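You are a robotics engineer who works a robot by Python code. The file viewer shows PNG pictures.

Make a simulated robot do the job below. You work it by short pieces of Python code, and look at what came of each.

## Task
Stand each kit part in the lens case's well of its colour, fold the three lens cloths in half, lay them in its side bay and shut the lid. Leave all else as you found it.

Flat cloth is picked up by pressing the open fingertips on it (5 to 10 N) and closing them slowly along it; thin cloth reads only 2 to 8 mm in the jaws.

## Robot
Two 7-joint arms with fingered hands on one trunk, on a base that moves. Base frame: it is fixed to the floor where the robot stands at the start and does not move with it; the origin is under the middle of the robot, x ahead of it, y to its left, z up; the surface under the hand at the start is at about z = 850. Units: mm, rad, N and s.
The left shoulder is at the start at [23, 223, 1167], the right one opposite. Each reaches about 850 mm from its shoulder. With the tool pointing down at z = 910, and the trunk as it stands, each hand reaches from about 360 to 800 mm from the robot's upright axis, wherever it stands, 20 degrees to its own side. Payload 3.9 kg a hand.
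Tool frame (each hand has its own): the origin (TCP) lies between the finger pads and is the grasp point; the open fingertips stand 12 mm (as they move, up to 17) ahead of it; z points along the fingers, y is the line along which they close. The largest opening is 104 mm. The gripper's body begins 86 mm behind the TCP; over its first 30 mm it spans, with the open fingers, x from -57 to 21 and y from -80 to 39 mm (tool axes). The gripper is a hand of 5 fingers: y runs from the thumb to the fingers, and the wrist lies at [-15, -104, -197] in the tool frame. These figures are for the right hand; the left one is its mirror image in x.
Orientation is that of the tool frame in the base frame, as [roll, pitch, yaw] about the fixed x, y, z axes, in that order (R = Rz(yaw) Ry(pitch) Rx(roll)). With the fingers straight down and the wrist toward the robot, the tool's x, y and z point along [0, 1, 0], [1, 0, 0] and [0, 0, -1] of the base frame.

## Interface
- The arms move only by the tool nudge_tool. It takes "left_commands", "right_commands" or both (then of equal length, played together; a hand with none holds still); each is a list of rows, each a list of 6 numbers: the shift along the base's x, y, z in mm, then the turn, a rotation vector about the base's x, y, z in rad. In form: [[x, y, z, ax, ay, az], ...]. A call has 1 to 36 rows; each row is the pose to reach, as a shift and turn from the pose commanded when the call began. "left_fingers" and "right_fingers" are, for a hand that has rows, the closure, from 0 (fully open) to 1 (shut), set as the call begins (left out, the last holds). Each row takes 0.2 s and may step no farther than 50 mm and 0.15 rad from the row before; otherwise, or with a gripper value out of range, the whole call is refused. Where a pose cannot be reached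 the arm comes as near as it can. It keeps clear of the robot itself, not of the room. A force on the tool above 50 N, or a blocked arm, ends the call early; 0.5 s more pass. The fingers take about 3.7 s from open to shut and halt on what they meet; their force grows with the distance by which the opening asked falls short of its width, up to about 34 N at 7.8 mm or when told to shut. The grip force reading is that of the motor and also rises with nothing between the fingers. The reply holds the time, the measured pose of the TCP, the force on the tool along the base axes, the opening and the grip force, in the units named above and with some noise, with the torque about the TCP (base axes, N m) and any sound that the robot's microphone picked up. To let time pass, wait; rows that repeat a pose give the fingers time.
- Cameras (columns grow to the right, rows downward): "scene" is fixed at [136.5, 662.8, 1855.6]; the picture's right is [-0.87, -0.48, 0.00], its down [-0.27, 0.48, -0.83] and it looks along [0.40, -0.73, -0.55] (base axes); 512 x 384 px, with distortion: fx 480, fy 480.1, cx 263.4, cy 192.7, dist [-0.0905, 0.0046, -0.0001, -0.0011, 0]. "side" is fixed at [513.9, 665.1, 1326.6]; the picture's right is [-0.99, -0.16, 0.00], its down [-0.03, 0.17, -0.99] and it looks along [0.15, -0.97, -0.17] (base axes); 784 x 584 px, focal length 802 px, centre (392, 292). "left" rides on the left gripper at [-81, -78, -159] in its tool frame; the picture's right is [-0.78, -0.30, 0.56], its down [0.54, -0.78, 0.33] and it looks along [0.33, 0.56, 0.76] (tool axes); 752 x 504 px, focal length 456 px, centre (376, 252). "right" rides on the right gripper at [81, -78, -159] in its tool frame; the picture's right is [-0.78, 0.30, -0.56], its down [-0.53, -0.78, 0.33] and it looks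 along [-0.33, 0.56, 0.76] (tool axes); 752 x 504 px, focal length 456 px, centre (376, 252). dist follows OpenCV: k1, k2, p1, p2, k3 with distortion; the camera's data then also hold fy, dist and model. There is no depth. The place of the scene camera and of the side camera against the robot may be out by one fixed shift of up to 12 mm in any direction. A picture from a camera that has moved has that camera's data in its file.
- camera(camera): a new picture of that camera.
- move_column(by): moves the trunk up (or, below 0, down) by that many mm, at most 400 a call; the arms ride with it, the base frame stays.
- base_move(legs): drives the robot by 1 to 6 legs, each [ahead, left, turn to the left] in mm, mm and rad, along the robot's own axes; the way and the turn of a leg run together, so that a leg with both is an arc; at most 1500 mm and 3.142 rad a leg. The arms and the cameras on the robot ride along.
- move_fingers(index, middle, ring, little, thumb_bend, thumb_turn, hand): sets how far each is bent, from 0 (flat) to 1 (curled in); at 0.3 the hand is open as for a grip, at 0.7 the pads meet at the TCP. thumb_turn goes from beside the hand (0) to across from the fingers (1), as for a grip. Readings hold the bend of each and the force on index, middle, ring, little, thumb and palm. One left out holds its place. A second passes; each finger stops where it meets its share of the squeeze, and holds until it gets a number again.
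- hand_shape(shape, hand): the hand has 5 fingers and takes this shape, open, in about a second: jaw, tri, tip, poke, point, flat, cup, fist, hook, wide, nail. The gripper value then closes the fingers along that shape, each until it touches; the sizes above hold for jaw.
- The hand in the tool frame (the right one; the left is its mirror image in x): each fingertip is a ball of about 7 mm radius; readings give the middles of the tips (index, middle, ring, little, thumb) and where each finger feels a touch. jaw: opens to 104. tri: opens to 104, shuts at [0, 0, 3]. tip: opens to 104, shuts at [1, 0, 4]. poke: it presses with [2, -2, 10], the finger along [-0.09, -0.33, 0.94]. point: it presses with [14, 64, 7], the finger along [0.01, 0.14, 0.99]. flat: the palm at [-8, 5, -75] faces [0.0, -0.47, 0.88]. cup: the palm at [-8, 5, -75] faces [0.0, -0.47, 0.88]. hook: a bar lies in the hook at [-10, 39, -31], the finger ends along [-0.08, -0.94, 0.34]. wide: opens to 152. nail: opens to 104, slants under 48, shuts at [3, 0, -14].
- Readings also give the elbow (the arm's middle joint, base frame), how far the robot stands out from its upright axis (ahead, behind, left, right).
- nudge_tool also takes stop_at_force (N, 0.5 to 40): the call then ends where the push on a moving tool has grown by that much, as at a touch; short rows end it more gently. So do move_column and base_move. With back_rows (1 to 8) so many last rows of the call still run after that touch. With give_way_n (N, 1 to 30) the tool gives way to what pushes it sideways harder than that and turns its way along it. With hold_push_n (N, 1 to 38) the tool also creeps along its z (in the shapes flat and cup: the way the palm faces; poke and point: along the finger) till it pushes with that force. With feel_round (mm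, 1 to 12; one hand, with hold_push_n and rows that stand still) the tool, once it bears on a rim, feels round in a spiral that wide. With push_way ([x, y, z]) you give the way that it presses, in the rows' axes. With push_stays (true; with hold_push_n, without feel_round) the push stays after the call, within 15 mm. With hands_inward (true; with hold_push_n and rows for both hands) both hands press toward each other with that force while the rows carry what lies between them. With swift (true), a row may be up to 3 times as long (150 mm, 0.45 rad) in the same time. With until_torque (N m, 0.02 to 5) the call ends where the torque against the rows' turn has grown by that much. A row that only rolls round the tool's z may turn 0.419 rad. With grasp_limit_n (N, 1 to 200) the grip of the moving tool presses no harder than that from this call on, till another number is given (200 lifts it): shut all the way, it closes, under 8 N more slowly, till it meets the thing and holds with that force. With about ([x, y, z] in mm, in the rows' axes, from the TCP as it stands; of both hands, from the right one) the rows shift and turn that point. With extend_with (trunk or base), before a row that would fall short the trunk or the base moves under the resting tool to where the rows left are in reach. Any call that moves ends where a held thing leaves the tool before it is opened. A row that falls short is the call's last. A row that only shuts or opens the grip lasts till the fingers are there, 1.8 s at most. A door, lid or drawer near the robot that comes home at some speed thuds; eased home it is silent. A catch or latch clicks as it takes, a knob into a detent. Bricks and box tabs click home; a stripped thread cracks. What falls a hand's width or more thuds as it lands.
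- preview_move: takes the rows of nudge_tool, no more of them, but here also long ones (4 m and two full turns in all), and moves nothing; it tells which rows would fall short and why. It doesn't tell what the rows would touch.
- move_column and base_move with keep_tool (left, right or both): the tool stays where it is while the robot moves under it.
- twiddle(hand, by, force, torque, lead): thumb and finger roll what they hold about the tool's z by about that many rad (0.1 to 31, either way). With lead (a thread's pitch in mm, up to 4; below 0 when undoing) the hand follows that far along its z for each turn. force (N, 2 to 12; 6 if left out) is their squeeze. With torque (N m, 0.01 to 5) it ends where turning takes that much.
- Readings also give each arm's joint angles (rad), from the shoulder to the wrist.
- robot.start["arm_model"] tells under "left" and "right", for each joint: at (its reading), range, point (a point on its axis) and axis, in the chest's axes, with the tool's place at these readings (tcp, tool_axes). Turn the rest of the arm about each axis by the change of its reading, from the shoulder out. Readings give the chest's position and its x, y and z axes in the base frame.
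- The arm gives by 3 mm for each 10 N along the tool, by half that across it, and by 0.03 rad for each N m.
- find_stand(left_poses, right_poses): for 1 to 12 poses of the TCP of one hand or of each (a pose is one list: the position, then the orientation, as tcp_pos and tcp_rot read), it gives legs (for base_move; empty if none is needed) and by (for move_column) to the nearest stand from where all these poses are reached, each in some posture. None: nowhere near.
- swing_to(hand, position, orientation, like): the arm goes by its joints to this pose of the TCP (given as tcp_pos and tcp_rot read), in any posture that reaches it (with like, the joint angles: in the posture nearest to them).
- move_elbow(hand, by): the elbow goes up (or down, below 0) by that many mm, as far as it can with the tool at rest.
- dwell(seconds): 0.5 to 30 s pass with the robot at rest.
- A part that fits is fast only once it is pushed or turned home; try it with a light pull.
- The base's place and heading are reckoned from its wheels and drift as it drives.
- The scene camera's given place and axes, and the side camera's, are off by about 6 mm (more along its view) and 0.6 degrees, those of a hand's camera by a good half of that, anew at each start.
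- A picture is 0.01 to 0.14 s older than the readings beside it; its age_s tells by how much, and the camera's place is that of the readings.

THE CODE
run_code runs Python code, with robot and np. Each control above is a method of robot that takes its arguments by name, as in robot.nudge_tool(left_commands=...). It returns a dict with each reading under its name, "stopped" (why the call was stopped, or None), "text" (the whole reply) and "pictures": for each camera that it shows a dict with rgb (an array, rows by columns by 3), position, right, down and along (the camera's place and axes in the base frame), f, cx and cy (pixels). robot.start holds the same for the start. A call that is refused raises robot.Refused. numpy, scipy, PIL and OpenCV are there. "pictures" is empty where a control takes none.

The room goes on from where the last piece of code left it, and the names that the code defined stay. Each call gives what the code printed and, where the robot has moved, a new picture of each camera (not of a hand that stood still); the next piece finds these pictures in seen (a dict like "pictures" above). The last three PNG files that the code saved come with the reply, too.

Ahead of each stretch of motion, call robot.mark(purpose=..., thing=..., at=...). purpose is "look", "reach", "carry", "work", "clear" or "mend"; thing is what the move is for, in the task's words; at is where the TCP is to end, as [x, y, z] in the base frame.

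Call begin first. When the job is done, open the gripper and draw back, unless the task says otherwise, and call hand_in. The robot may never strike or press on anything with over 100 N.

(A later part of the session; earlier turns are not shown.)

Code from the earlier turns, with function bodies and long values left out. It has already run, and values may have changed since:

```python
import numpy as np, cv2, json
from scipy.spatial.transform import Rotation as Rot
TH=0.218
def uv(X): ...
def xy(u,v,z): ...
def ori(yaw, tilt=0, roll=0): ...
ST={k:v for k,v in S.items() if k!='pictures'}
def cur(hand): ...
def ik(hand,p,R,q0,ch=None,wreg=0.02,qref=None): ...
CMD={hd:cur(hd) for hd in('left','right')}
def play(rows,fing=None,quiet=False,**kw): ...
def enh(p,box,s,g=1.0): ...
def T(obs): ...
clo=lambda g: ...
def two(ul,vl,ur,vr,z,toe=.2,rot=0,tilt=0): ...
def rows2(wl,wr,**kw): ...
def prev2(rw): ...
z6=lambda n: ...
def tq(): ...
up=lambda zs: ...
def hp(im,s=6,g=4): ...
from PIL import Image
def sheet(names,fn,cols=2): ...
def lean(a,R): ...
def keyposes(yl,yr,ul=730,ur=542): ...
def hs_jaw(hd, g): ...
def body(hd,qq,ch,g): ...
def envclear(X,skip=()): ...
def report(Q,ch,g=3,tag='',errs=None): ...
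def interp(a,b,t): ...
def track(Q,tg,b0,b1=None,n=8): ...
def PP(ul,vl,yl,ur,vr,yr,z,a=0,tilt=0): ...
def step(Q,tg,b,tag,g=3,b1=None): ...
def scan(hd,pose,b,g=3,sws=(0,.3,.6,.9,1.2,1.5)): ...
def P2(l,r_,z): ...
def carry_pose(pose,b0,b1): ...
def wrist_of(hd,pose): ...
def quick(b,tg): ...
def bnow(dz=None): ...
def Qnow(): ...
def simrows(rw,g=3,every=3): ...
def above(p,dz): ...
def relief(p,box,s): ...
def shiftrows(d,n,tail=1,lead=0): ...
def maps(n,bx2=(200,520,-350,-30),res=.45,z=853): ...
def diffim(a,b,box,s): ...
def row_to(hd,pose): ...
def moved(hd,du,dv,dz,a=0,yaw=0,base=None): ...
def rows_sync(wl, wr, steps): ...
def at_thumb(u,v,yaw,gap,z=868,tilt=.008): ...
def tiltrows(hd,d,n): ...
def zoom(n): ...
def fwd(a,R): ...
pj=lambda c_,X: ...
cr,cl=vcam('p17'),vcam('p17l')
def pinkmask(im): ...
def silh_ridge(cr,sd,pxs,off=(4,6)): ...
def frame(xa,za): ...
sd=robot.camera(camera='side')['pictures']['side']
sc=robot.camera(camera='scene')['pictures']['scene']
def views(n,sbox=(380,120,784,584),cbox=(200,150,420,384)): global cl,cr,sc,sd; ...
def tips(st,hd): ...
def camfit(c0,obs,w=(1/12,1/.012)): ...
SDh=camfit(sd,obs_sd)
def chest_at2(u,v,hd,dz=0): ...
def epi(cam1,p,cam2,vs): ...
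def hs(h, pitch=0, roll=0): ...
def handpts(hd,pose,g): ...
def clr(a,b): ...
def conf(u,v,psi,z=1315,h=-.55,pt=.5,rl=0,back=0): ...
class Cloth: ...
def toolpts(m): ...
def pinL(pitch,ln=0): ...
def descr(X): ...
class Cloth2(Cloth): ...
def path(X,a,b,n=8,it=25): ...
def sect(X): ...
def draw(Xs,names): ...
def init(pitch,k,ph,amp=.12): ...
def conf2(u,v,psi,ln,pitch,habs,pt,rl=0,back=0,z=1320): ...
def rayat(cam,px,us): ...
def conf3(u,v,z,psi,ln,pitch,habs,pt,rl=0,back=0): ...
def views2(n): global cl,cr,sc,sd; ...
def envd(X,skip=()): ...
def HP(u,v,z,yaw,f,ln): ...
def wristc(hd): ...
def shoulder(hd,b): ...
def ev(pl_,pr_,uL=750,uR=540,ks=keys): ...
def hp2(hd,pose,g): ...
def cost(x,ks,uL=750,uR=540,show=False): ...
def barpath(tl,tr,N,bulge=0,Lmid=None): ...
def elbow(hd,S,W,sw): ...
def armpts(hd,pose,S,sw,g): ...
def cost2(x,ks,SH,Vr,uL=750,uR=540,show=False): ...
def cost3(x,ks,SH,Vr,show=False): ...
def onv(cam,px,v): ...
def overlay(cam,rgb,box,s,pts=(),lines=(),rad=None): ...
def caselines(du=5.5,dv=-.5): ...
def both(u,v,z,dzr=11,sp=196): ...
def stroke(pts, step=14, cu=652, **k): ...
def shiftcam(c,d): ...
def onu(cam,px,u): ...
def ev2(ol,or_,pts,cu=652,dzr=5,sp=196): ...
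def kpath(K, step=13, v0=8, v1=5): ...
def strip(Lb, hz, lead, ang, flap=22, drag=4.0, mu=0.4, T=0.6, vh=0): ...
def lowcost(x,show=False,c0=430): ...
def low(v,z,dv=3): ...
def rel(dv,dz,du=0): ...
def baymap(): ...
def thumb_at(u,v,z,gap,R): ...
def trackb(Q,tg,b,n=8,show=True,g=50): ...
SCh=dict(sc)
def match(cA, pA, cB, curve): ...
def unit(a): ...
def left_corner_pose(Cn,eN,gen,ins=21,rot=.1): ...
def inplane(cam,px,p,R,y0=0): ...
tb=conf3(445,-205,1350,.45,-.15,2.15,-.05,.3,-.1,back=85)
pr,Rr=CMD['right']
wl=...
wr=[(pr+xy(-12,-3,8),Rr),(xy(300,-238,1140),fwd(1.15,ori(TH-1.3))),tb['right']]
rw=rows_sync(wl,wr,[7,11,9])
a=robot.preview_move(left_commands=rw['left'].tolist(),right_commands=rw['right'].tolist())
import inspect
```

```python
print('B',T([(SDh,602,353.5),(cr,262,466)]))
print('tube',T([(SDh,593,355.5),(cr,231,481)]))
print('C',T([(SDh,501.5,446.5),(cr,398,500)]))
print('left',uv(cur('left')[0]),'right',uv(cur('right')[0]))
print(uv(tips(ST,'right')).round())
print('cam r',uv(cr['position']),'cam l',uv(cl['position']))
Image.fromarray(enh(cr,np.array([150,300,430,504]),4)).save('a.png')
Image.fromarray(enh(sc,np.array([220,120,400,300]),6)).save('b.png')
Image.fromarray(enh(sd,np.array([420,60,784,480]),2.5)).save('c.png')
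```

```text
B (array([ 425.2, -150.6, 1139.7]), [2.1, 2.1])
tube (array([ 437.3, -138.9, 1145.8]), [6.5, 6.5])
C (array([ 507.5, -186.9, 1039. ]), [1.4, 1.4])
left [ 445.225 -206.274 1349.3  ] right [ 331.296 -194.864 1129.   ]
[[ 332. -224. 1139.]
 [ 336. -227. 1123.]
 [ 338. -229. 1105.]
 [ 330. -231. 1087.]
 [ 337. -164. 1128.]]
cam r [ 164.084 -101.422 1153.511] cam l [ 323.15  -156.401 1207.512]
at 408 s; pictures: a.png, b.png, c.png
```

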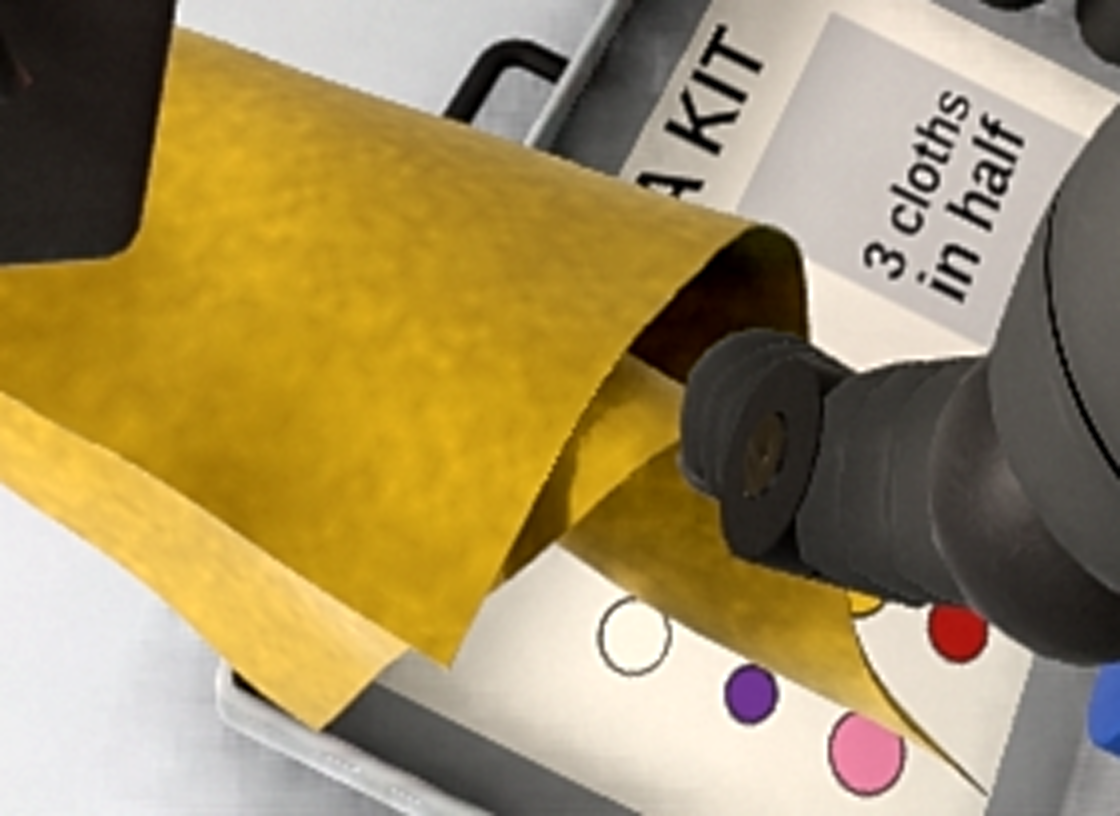

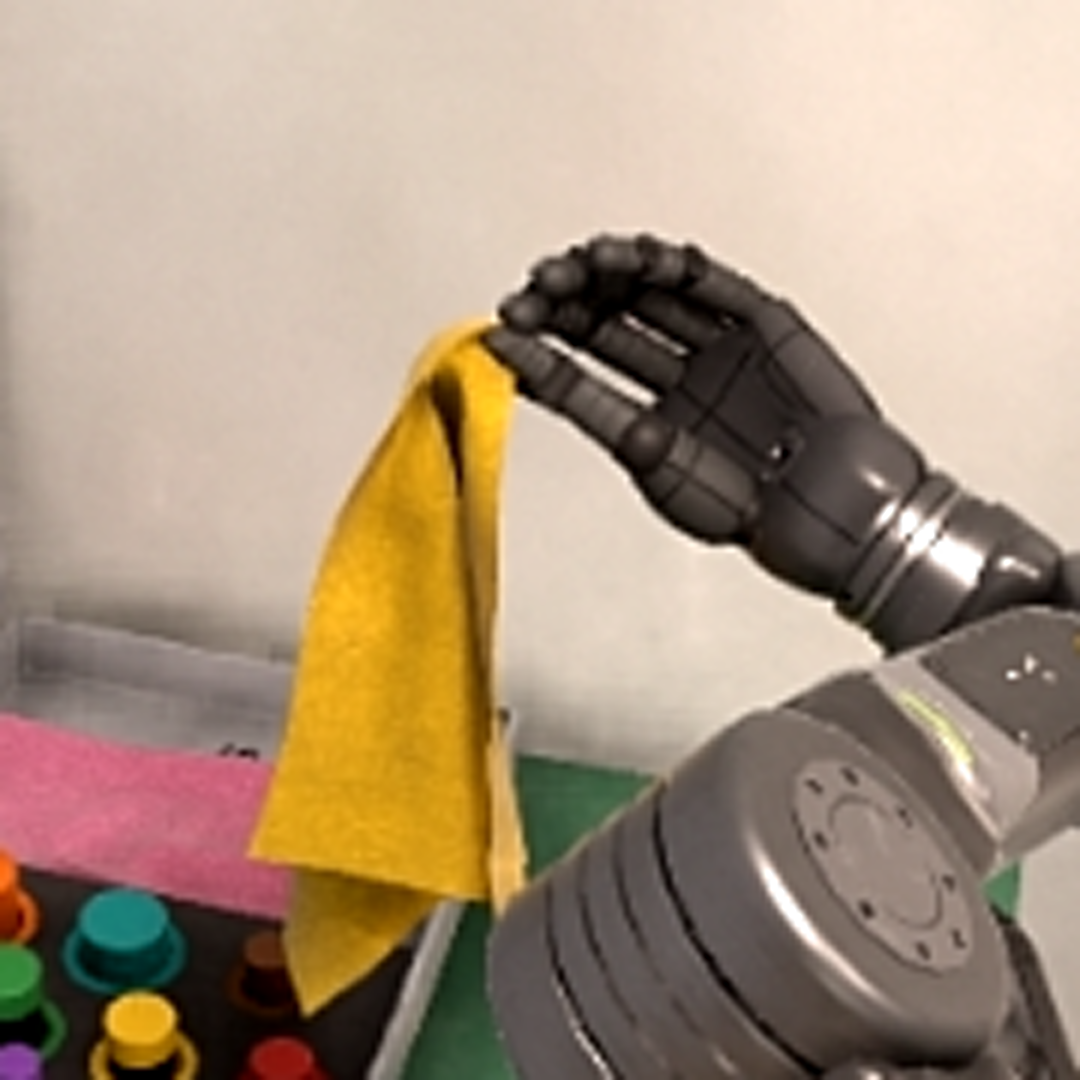

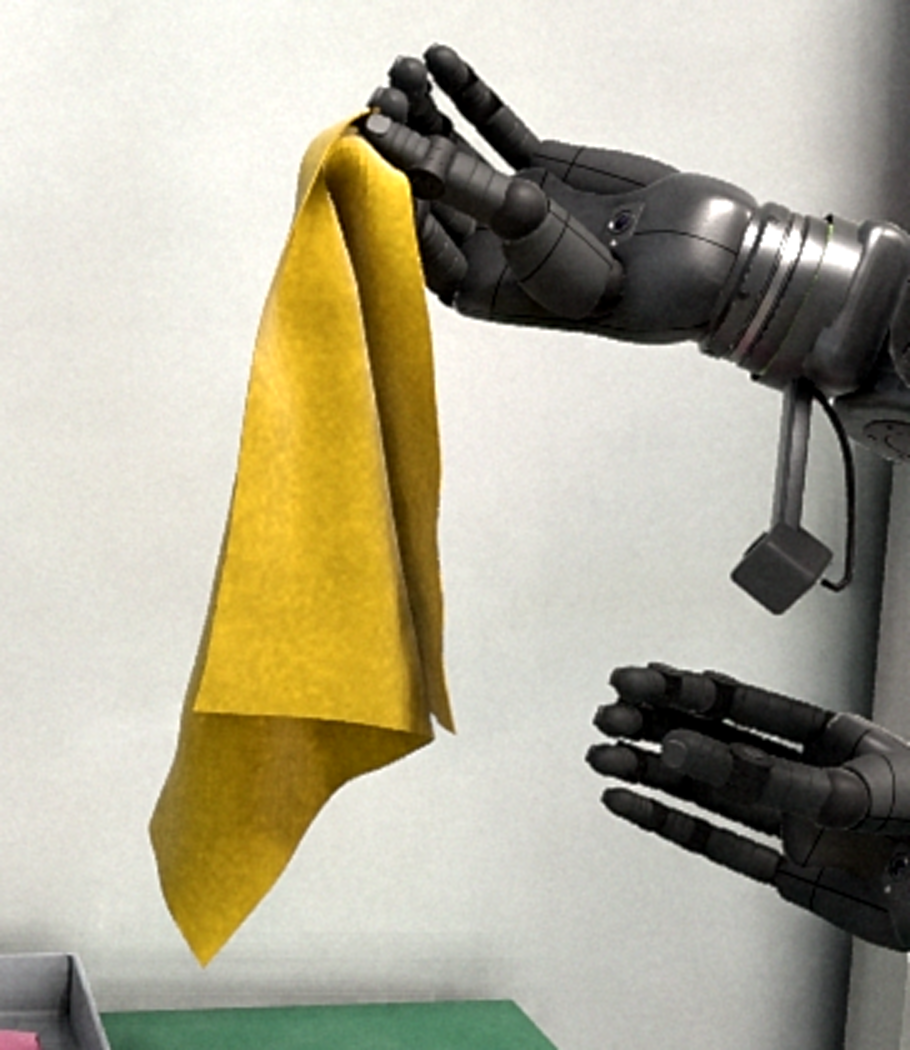

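```python
print('D',T([(SDh,497.5,344.5),(cr,230,482)]),T([(SDh,497.5,344.5),(SCh,261.3,262.5)]))
print('C',T([(SDh,501.5,446.5),(SCh,270.5,289)]))
print('tube',T([(SDh,593,355.5),(SCh,301.2,269.5)]))
epi(SDh,(593,355.5),cr,[-130,-140,-150,-160,-170,-180,-190])
A=cur('left')[0]
print('B dist',np.linalg.norm(xy(425,-150.6,1139.7)-A))
for px in [(262,466),(270,448),(282,423),(295,402),(307,387),(322,370),(335,357),(345,358),(351,372)]:
    print(px);rayat(cr,px,[415,430,445,460])
```

```text
D (array([ 519.8, -151.1, 1149.7]), [2.2, 2.2]) (array([ 521.6, -142.4, 1149.9]), [0.2, 0.2])
C (array([ 509.8, -173.8, 1042.7]), [0.1, 0.1])
tube (array([ 433.1, -158. , 1135.6]), [2.7, 2.7])
   [ 440. -130. 1141.] [[238. 512.]]
   [ 437. -140. 1139.] [[253. 494.]]
   [ 433. -150. 1136.] [[269. 476.]]
   [ 430. -160. 1133.] [[283. 458.]]
   [ 427. -170. 1130.] [[297. 442.]]
   [ 424. -180. 1128.] [[311. 425.]]
   [ 421. -190. 1125.] [[324. 410.]]
B dist 217.8091782926514
(262, 466)
   [ 415.  -149.2 1142.2] side [[614. 349.]] left [[ 2254. -1343.]] dist 217.0
   [ 430.  -152.  1141.5] side [[596. 349.]] left [[1714. -885.]] dist 215.0
   [ 445.  -154.9 1140.8] side [[579. 349.]] left [[1454. -665.]] dist 215.0
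   [ 460.  -157.7 1140.2] side [[562. 349.]] left [[1301. -535.]] dist 215.0
(270, 448)
   [ 415.  -158.1 1142.7] side [[611. 346.]] left [[ 1842. -1190.]] dist 214.0
   [ 430.  -161.5 1142.1] side [[593. 346.]] left [[1477. -826.]] dist 213.0
   [ 445.  -164.9 1141.4] side [[576. 346.]] left [[1287. -637.]] dist 212.0
   [ 460.  -168.3 1140.8] side [[559. 346.]] left [[1170. -521.]] dist 212.0
(282, 423)
   [ 415.  -171.6 1143.1] side [[606. 342.]] left [[ 1431. -1048.]] dist 211.0
   [ 430.  -175.7 1142.5] side [[588. 341.]] left [[1214. -768.]] dist 210.0
   [ 445.  -179.9 1141.8] side [[571. 341.]] left [[1092. -611.]] dist 209.0
   [ 460.  -184.1 1141.2] side [[554. 341.]] left [[1013. -510.]] dist 210.0
(295, 402)
   [ 415.  -184.3 1142. ] side [[601. 339.]] left [[1184. -999.]] dist 211.0
   [ 430.  -189.3 1141.3] side [[584. 339.]] left [[1041. -758.]] dist 209.0
   [ 445.  -194.2 1140.6] side [[567. 339.]] left [[ 957. -615.]] dist 209.0
   [ 460.  -199.2 1139.9] side [[550. 339.]] left [[ 901. -521.]] dist 210.0
(307, 387)
   [ 415.  -194.7 1139.8] side [[598. 339.]] left [[ 1044. -1006.]] dist 212.0
   [ 430.  -200.3 1139. ] side [[581. 339.]] left [[ 937. -777.]] dist 211.0
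   [ 445.  -205.8 1138.2] side [[564. 338.]] left [[ 873. -639.]] dist 211.0
   [ 460.  -211.4 1137.3] side [[547. 338.]] left [[ 830. -546.]] dist 213.0
(322, 370)
   [ 415.  -207.5 1136.5] side [[594. 339.]] left [[  903. -1031.]] dist 215.0
   [ 430.  -213.9 1135.4] side [[577. 339.]] left [[ 830. -811.]] dist 215.0
   [ 445.  -220.2 1134.4] side [[560. 339.]] left [[ 784. -675.]] dist 215.0
   [ 460.  -226.5 1133.4] side [[543. 338.]] left [[ 753. -582.]] dist 217.0
(335, 357)
   [ 415.  -218.3 1133. ] side [[590. 340.]] left [[  807. -1068.]] dist 219.0
   [ 430.  -225.3 1131.7] side [[573. 340.]] left [[ 754. -850.]] dist 219.0
   [ 445.  -232.3 1130.5] side [[556. 340.]] left [[ 720. -713.]] dist 220.0
   [ 460.  -239.3 1129.3] side [[540. 339.]] left [[ 697. -619.]] dist 223.0
(345, 358)
   [ 415.  -220.8 1127.3] side [[589. 345.]] left [[  834. -1218.]] dist 224.0
   [ 430.  -227.9 1125.8] side [[572. 345.]] left [[ 773. -960.]] dist 225.0
   [ 445.  -235.  1124.2] side [[555. 345.]] left [[ 735. -801.]] dist 227.0
   [ 460.  -242.2 1122.6] side [[539. 345.]] left [[ 710. -693.]] dist 230.0
(351, 372)
   [ 415.  -214.7 1120.6] side [[591. 353.]] left [[ 1010. -1523.]] dist 231.0
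   [ 430.  -221.5 1118.7] side [[574. 354.]] left [[  901. -1158.]] dist 232.0
   [ 445.  -228.3 1116.7] side [[557. 354.]] left [[ 838. -946.]] dist 234.0
   [ 460.  -235.1 1114.7] side [[540. 355.]] left [[ 796. -808.]] dist 237.0
at 408 s; pictures: none, as the robot has not moved
```

```python
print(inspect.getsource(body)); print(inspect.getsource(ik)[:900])
Q0=Qnow();print(Q0)
def Lpose(u,v,z,psi,ln,pitch): return (xy(u,v,z),Rot.from_euler('z',psi).as_matrix()@lean(ln,fwd(pitch,ori(TH-1.57))))
def selfc(Q,g=32,ch=None):
    a=body('left',Q['left'],ch,3)[0];b=body('right',Q['right'],ch,g)[0];return clr(a,b)
b0=bnow();print(b0)
for psi in (.45,.65,.85):
  for ln in (0.1,.35,.6):
    for pitch in (1.8,2.15):
        L=Lpose(445,-205,1350,psi,ln,pitch)
        out=[]
        for h in (-.05,-.35,-.6):
            Rz=Rot.from_euler('z',psi-.45).as_matrix();Bp=L[0]+Rz@xy(-20,35,-200)
            Q,E=track(Q0,{'left':L,'right':(Bp,hs(h,.3,-.1))},b0)
            c=selfc(Q);out.append(f"h{h}: eR{E['right']:.0f} c{c[0]:.0f}({c[1]},{c[2]})")
        print(psi,ln,pitch,'eL%.0f'%E['left'],Q['left'].round(2),*out)
```

```text
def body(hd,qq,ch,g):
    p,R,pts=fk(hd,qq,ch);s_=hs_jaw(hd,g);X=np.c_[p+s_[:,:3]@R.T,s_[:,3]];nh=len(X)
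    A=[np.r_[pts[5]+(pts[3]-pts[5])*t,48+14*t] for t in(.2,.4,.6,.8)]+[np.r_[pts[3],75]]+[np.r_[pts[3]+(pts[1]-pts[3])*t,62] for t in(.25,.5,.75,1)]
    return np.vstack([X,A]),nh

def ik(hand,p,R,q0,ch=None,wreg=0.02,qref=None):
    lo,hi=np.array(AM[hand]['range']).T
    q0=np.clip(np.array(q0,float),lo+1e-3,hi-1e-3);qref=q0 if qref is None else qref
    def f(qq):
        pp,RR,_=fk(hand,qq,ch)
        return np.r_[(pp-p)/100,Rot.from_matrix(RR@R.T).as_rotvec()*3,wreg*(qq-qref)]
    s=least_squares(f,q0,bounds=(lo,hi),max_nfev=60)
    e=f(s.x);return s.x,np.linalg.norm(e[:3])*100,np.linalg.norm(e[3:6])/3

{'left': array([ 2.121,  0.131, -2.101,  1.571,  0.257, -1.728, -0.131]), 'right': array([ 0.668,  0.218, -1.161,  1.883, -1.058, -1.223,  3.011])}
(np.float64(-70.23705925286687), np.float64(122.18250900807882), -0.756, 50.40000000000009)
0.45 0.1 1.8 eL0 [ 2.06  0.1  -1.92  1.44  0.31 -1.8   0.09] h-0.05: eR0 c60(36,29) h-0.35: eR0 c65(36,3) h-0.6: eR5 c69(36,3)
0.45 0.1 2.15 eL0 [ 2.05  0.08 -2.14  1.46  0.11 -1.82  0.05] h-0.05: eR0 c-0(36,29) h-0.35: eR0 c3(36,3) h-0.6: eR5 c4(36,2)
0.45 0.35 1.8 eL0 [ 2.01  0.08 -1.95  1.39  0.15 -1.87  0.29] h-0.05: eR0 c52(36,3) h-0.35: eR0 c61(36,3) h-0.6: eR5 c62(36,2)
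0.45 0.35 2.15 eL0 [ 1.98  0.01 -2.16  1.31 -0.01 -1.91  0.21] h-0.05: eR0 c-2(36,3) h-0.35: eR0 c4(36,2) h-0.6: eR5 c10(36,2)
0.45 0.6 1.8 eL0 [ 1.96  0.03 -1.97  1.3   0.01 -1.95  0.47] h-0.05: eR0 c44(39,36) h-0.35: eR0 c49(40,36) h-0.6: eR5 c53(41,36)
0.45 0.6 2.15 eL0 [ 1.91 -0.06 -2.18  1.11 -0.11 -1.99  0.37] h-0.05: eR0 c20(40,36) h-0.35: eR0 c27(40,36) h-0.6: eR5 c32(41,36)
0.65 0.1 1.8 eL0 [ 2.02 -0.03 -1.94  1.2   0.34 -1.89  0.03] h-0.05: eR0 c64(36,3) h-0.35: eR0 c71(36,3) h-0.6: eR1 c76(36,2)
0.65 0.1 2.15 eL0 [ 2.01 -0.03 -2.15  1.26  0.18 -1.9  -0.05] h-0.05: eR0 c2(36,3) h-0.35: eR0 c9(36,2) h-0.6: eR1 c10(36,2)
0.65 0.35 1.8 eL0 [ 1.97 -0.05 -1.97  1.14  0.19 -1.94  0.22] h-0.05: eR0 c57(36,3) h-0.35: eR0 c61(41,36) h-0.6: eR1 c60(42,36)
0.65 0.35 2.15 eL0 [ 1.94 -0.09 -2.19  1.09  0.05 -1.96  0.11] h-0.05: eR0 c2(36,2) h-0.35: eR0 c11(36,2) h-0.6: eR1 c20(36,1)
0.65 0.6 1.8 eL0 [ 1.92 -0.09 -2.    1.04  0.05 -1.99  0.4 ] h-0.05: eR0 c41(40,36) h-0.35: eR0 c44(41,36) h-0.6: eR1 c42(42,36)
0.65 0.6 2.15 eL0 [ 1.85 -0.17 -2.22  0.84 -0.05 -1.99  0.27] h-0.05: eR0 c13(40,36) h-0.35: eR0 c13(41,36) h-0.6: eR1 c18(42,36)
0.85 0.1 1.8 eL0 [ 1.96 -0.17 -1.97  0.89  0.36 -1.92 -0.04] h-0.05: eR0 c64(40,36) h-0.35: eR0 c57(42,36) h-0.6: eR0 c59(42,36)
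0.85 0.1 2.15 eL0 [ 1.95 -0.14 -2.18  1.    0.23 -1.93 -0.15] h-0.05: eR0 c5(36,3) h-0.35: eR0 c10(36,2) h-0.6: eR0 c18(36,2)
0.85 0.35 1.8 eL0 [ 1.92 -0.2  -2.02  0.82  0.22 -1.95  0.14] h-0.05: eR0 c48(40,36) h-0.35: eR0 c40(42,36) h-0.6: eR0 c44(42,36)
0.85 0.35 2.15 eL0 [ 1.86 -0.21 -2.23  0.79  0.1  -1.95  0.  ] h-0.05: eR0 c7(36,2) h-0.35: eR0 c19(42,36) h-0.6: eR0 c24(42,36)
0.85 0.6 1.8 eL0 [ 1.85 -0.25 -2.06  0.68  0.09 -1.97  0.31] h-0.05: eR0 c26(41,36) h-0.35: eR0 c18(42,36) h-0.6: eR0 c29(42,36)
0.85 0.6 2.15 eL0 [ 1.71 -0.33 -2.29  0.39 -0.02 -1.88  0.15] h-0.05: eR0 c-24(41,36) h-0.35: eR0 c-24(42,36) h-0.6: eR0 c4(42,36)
at 408 s; pictures: none, as the robot has not moved
```

```python
L=Lpose(445,-205,1352,.7,.35,2.12)
Rr=hs(-.35,.3,-.1);Pr=(xy(420,-185,1150)-Rr[:,2]*95,Rr);print(uv(Pr[0]))
rw=rows_sync([L],[Pr],[9]);simrows(rw,40,3)
```

```text
[ 334.745 -153.88  1121.926]
left max step 0.0 0.092
right max step 7.0 0.05
row3 self 25 (36,0)
      l [ 2.08  0.07 -2.12  1.46  0.2  -1.81 -0.07] sw2.26 el [ 315.   77. 1362.] hand 310rwall#14 arm 329table#8 err 0
      r [ 0.65  0.15 -1.17  1.85 -1.12 -1.31  2.97] sw0.71 el [ -83. -210.  960.] hand 252near#12 arm 157table#0 err 0
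row6 self 16 (36,0)
      l [ 1.98 -0.05 -2.16  1.21  0.12 -1.93  0.04] sw2.29 el [ 296.   42. 1334.] hand 291cab#35 arm 329table#8 err 0
      r [ 0.63  0.01 -1.2   1.75 -1.23 -1.46  2.92] sw0.63 el [ -57. -174.  954.] hand 251near#12 arm 142table#0 err 0
row9 self 48 (36,0)
      l [ 1.93 -0.12 -2.18  1.03  0.08 -1.96  0.09] sw2.29 el [ 283.   24. 1315.] hand 275rwall#35 arm 329table#8 err 0
      r [ 0.62 -0.06 -1.21  1.69 -1.29 -1.53  2.9 ] sw0.60 el [ -44. -154.  953.] hand 250near#12 arm 135table#0 err 0
every row is in reach
left fingertips at the last pose, as now bent (base frame): [[490.0, -103.0, 1349.0], [473.0, -105.0, 1361.0], [464.0, -111.0, 1374.0], [453.0, -125.0, 1379.0], [481.0, -106.0, 1352.0]]
right fingertips at the last pose, as now bent (base frame): [[358.0, -107.0, 1131.0], [363.0, -109.0, 1114.0], [364.0, -112.0, 1097.0], [356.0, -114.0, 1079.0], [368.0, -48.0, 1119.0]]
at 408 s; pictures: scene, side
```

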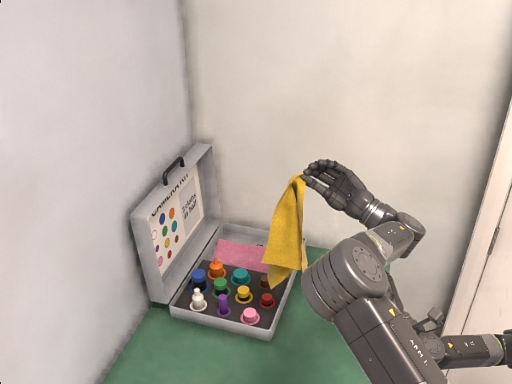

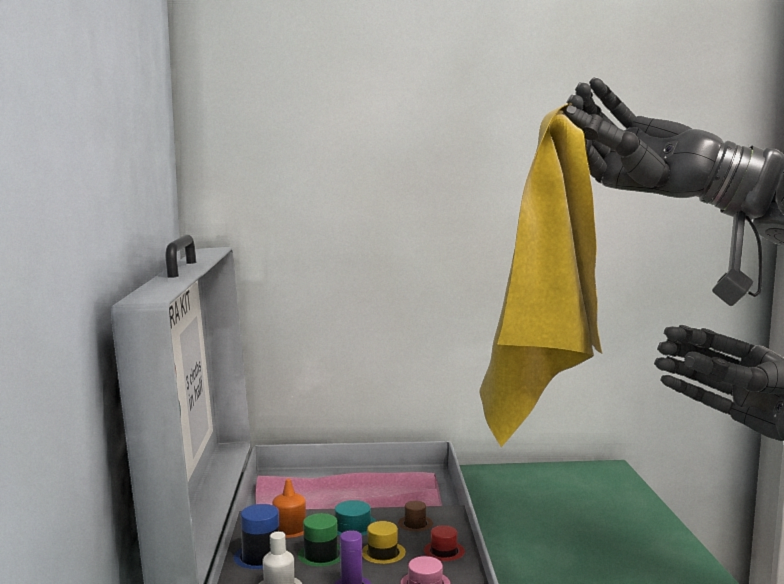

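```python
N=len(rw['right']);rw['right'][:,2]-=10*np.sin(np.pi*np.arange(1,N+1)/N)
robot.mark(purpose='reach',thing='yellow lens cloth (second corner)',at=Pr[0].tolist())
play(rw,{'right':clo(36)})
views2('y12')
Image.fromarray(enh(sd,np.array([420,60,784,480]),2.5)).save('a.png')
Image.fromarray(enh(cr,np.array([0,150,550,504]),2)).save('b.png')
Image.fromarray(enh(sc,np.array([220,120,400,300]),5)).save('c.png')
```

```text
[410.8] left uv[ 445.3 -206.5 1350.8] err[ 0.6 -1.4 -1.2] 0.004 F[-0.7, 0.3, -2.0] gap 0.0 gf 33.5 ff[0.0, 0.1, 0.1, 0.0, 0.1, 0.0] elbow[ 298.   28. 1291.] q[1.838, -0.07, -1.998, 1.025, -0.154, -1.957, -0.026]
[410.8] right uv[ 335.3 -153.  1120.6] err[ 0.4  0.9 -1.3] 0.007 F[-2.8, -2.0, 0.2] gap 35.4 gf 0.0 ff[0.1, 0.0, 0.1, 0.1, 0.0, 0.1] elbow[ -41. -163.  960.] q[0.656, -0.045, -1.251, 1.689, -1.258, -1.573, 2.915]
    left joints allow a turn about the tool's z of: [1.047, -1.047] | right joints allow a turn about the tool's z of: [0.349, -5.061] | stops so far: 4
at 413 s; pictures: scene, right, left, side, a.png, b.png, c.png
```

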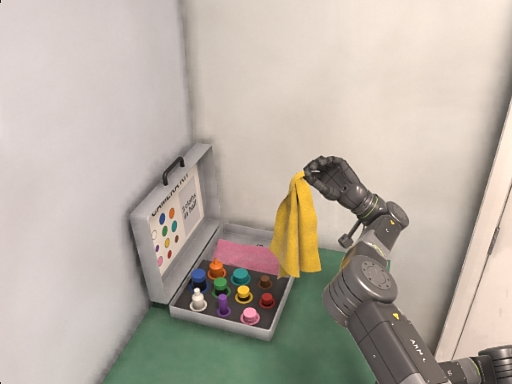

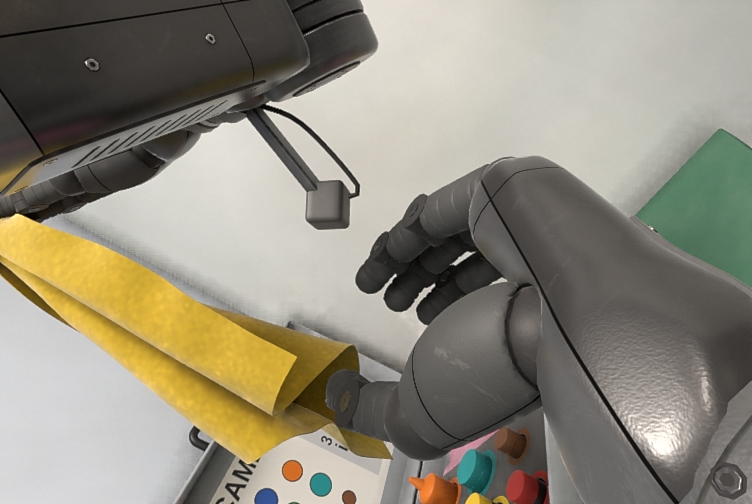

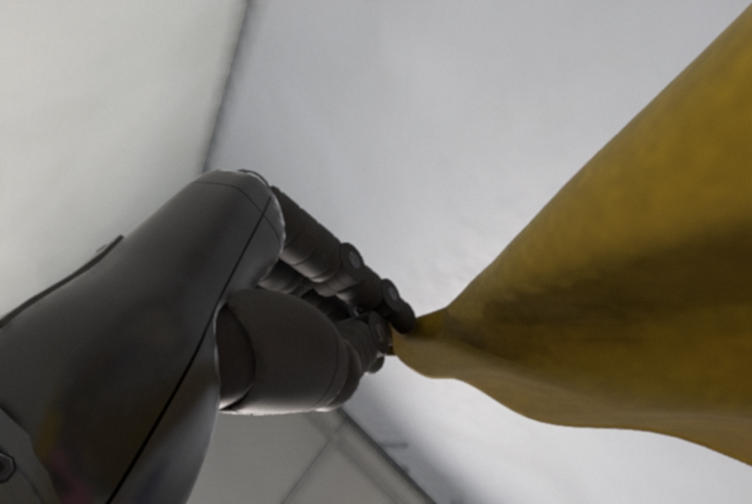

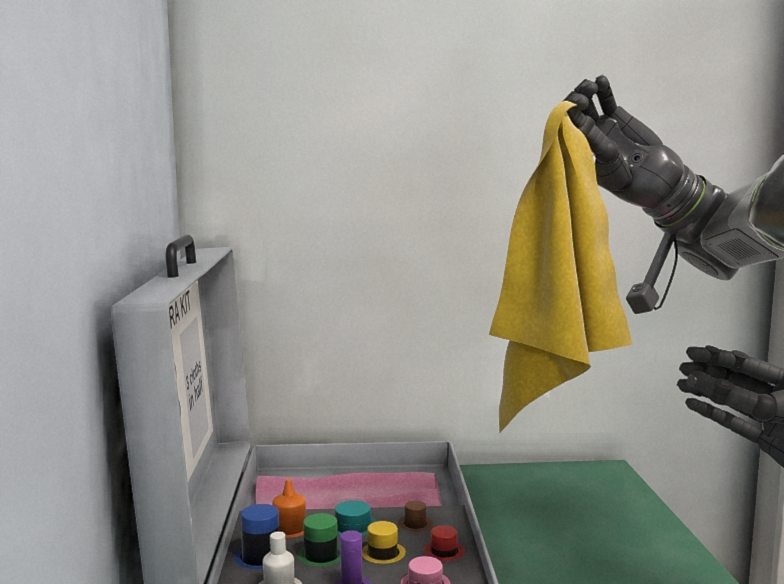

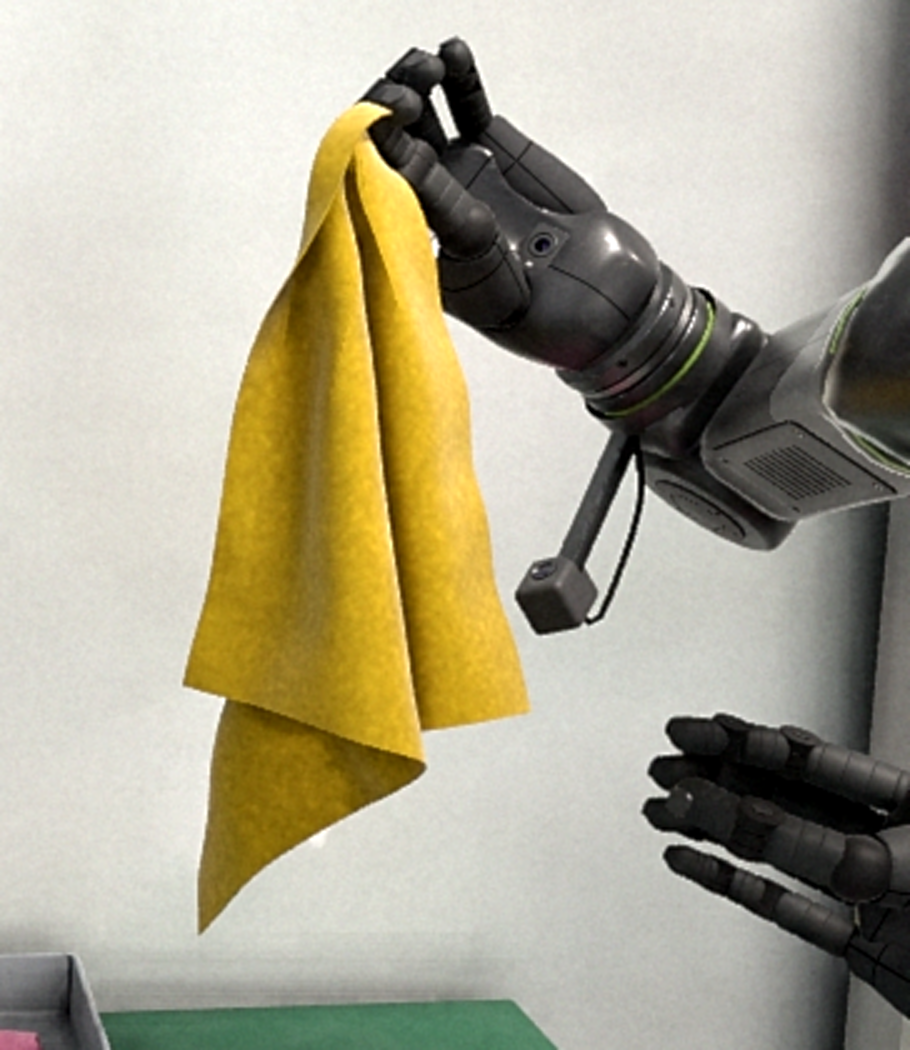

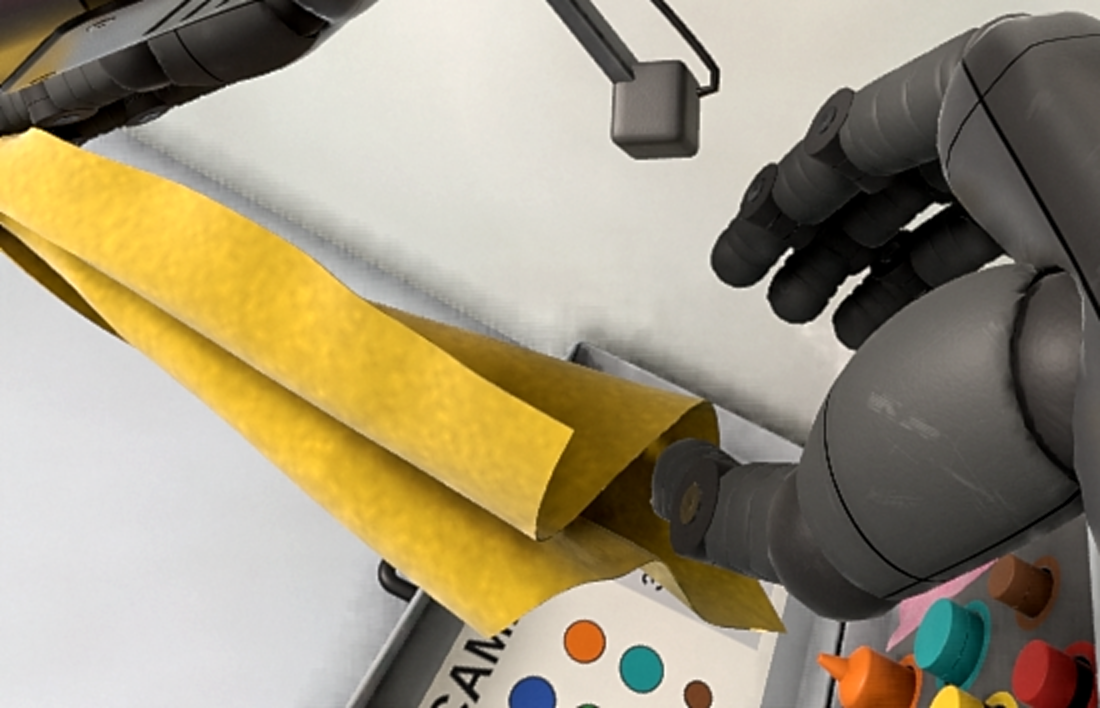

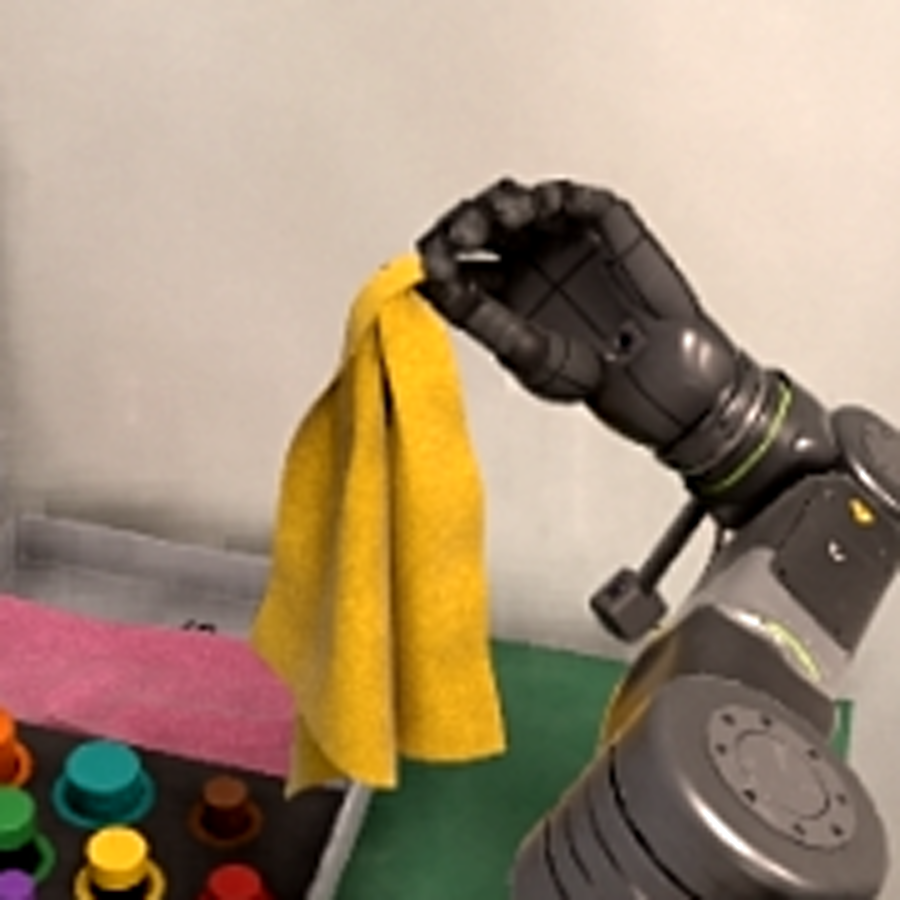

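```python
views2('y13')
Image.fromarray(enh(sd,np.array([540,280,740,440]),5)).save('a.png')
Image.fromarray(enh(cr,np.array([180,280,420,480]),4)).save('b.png')
Image.fromarray(enh(sc,np.array([260,220,360,300]),8)).save('c.png')
```

```text
at 416 s; pictures: a.png, b.png, c.png
```

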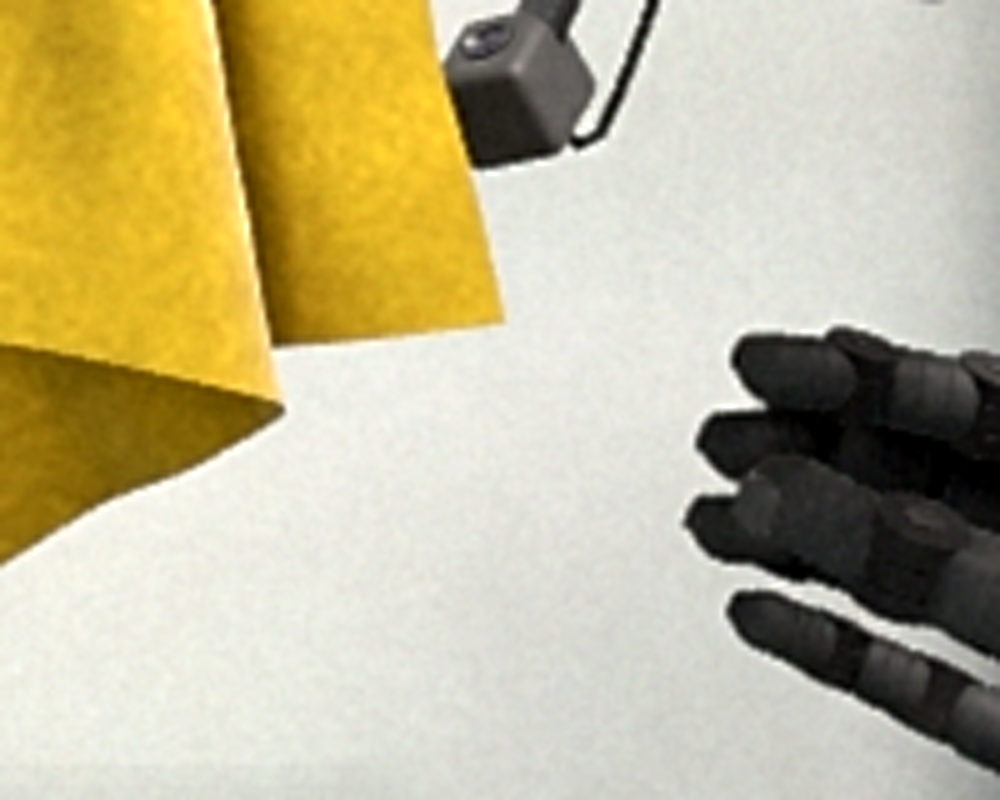

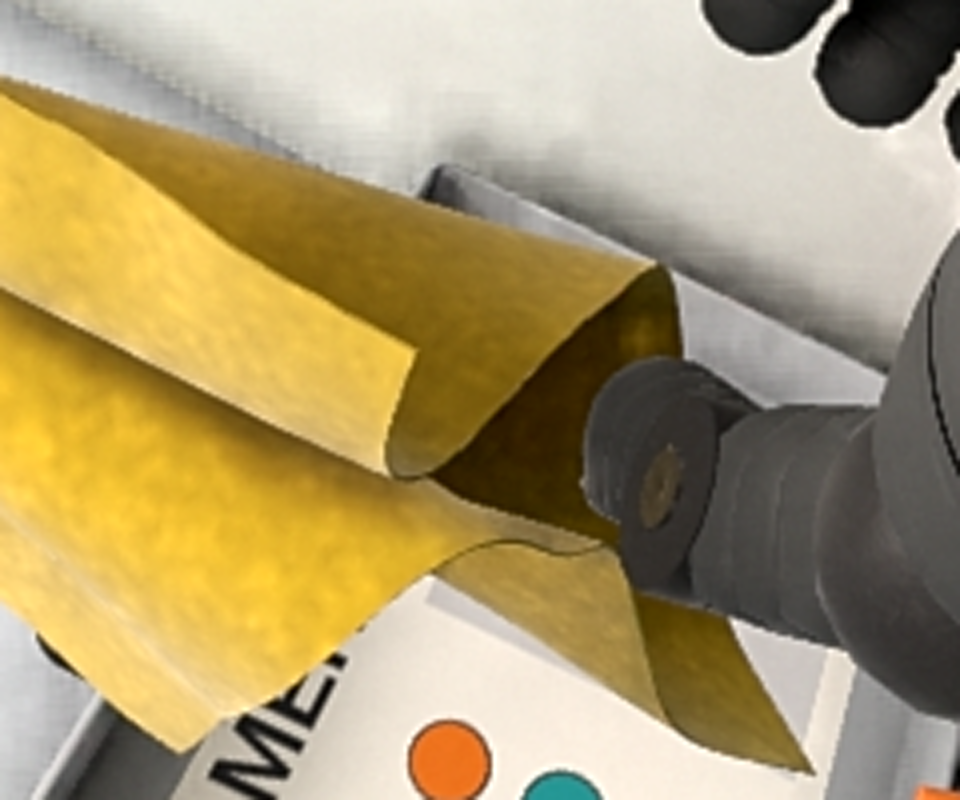

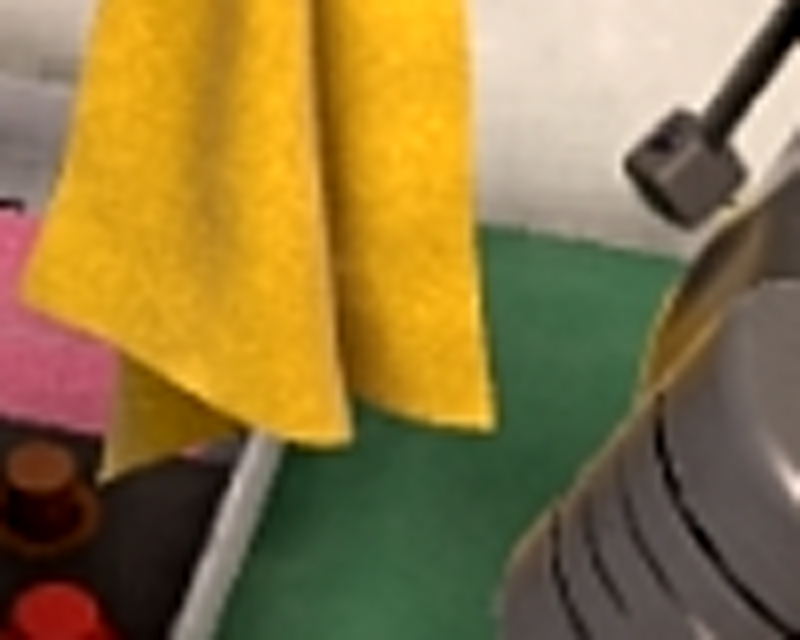

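```python
print('B',T([(SDh,640.7,344),(cr,283.8,366.8)]),T([(SDh,640.7,344),(SCh,321.6,273.4)]))
print(match(cr,(277,392),SDh,[(640.7,344),(620,346),(595,349)]),match(cr,(281,376),SDh,[(640.7,344),(620,346),(595,349)]),match(cr,(278,397),SDh,[(640.7,344),(620,346),(595,349)]))
print('edge up',match(cr,(240,342),SDh,[(640.7,344),(634,313),(627,280)]),match(cr,(215,320),SDh,[(640.7,344),(634,313),(627,280)]))
print(uv(tips(ST,'right')).round(),pj(SDh,tips(ST,'right')).round(1))
sd0,cr0=sd,cr
views2('y14')
Image.fromarray(overlay(SDh,sd['rgb'],np.array([540,280,740,440]),5,pts=tips(ST,'right'))).save('a.png')
Image.fromarray(overlay(cr,cr['rgb'],np.array([180,230,460,480]),4,pts=tips(ST,'right'))).save('b.png')
```

```text
B (array([ 386.7, -159.1, 1145.6]), [2.2, 2.2]) (array([ 388.8, -152.1, 1144.6]), [0.9, 0.9])
(array([ 396. , -152.2, 1144.7]), np.float64(0.0)) (array([ 388. , -155.4, 1146.7]), np.float64(2.6)) (array([ 404.4, -155.8, 1143. ]), np.float64(0.0))
edge up (array([ 392.8, -165.4, 1173. ]), np.float64(0.1)) (array([ 395.2, -172. , 1190.5]), np.float64(0.0))
[[ 329. -176. 1130.]
 [ 333. -179. 1114.]
 [ 333. -183. 1096.]
 [ 326. -182. 1079.]
 [ 347. -130. 1119.]] [[693.6 352.4]
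 [687.6 368.2]
 [684.3 384.8]
 [691.1 402.8]
 [695.9 378.7]]
at 416 s; pictures: a.png, b.png
```

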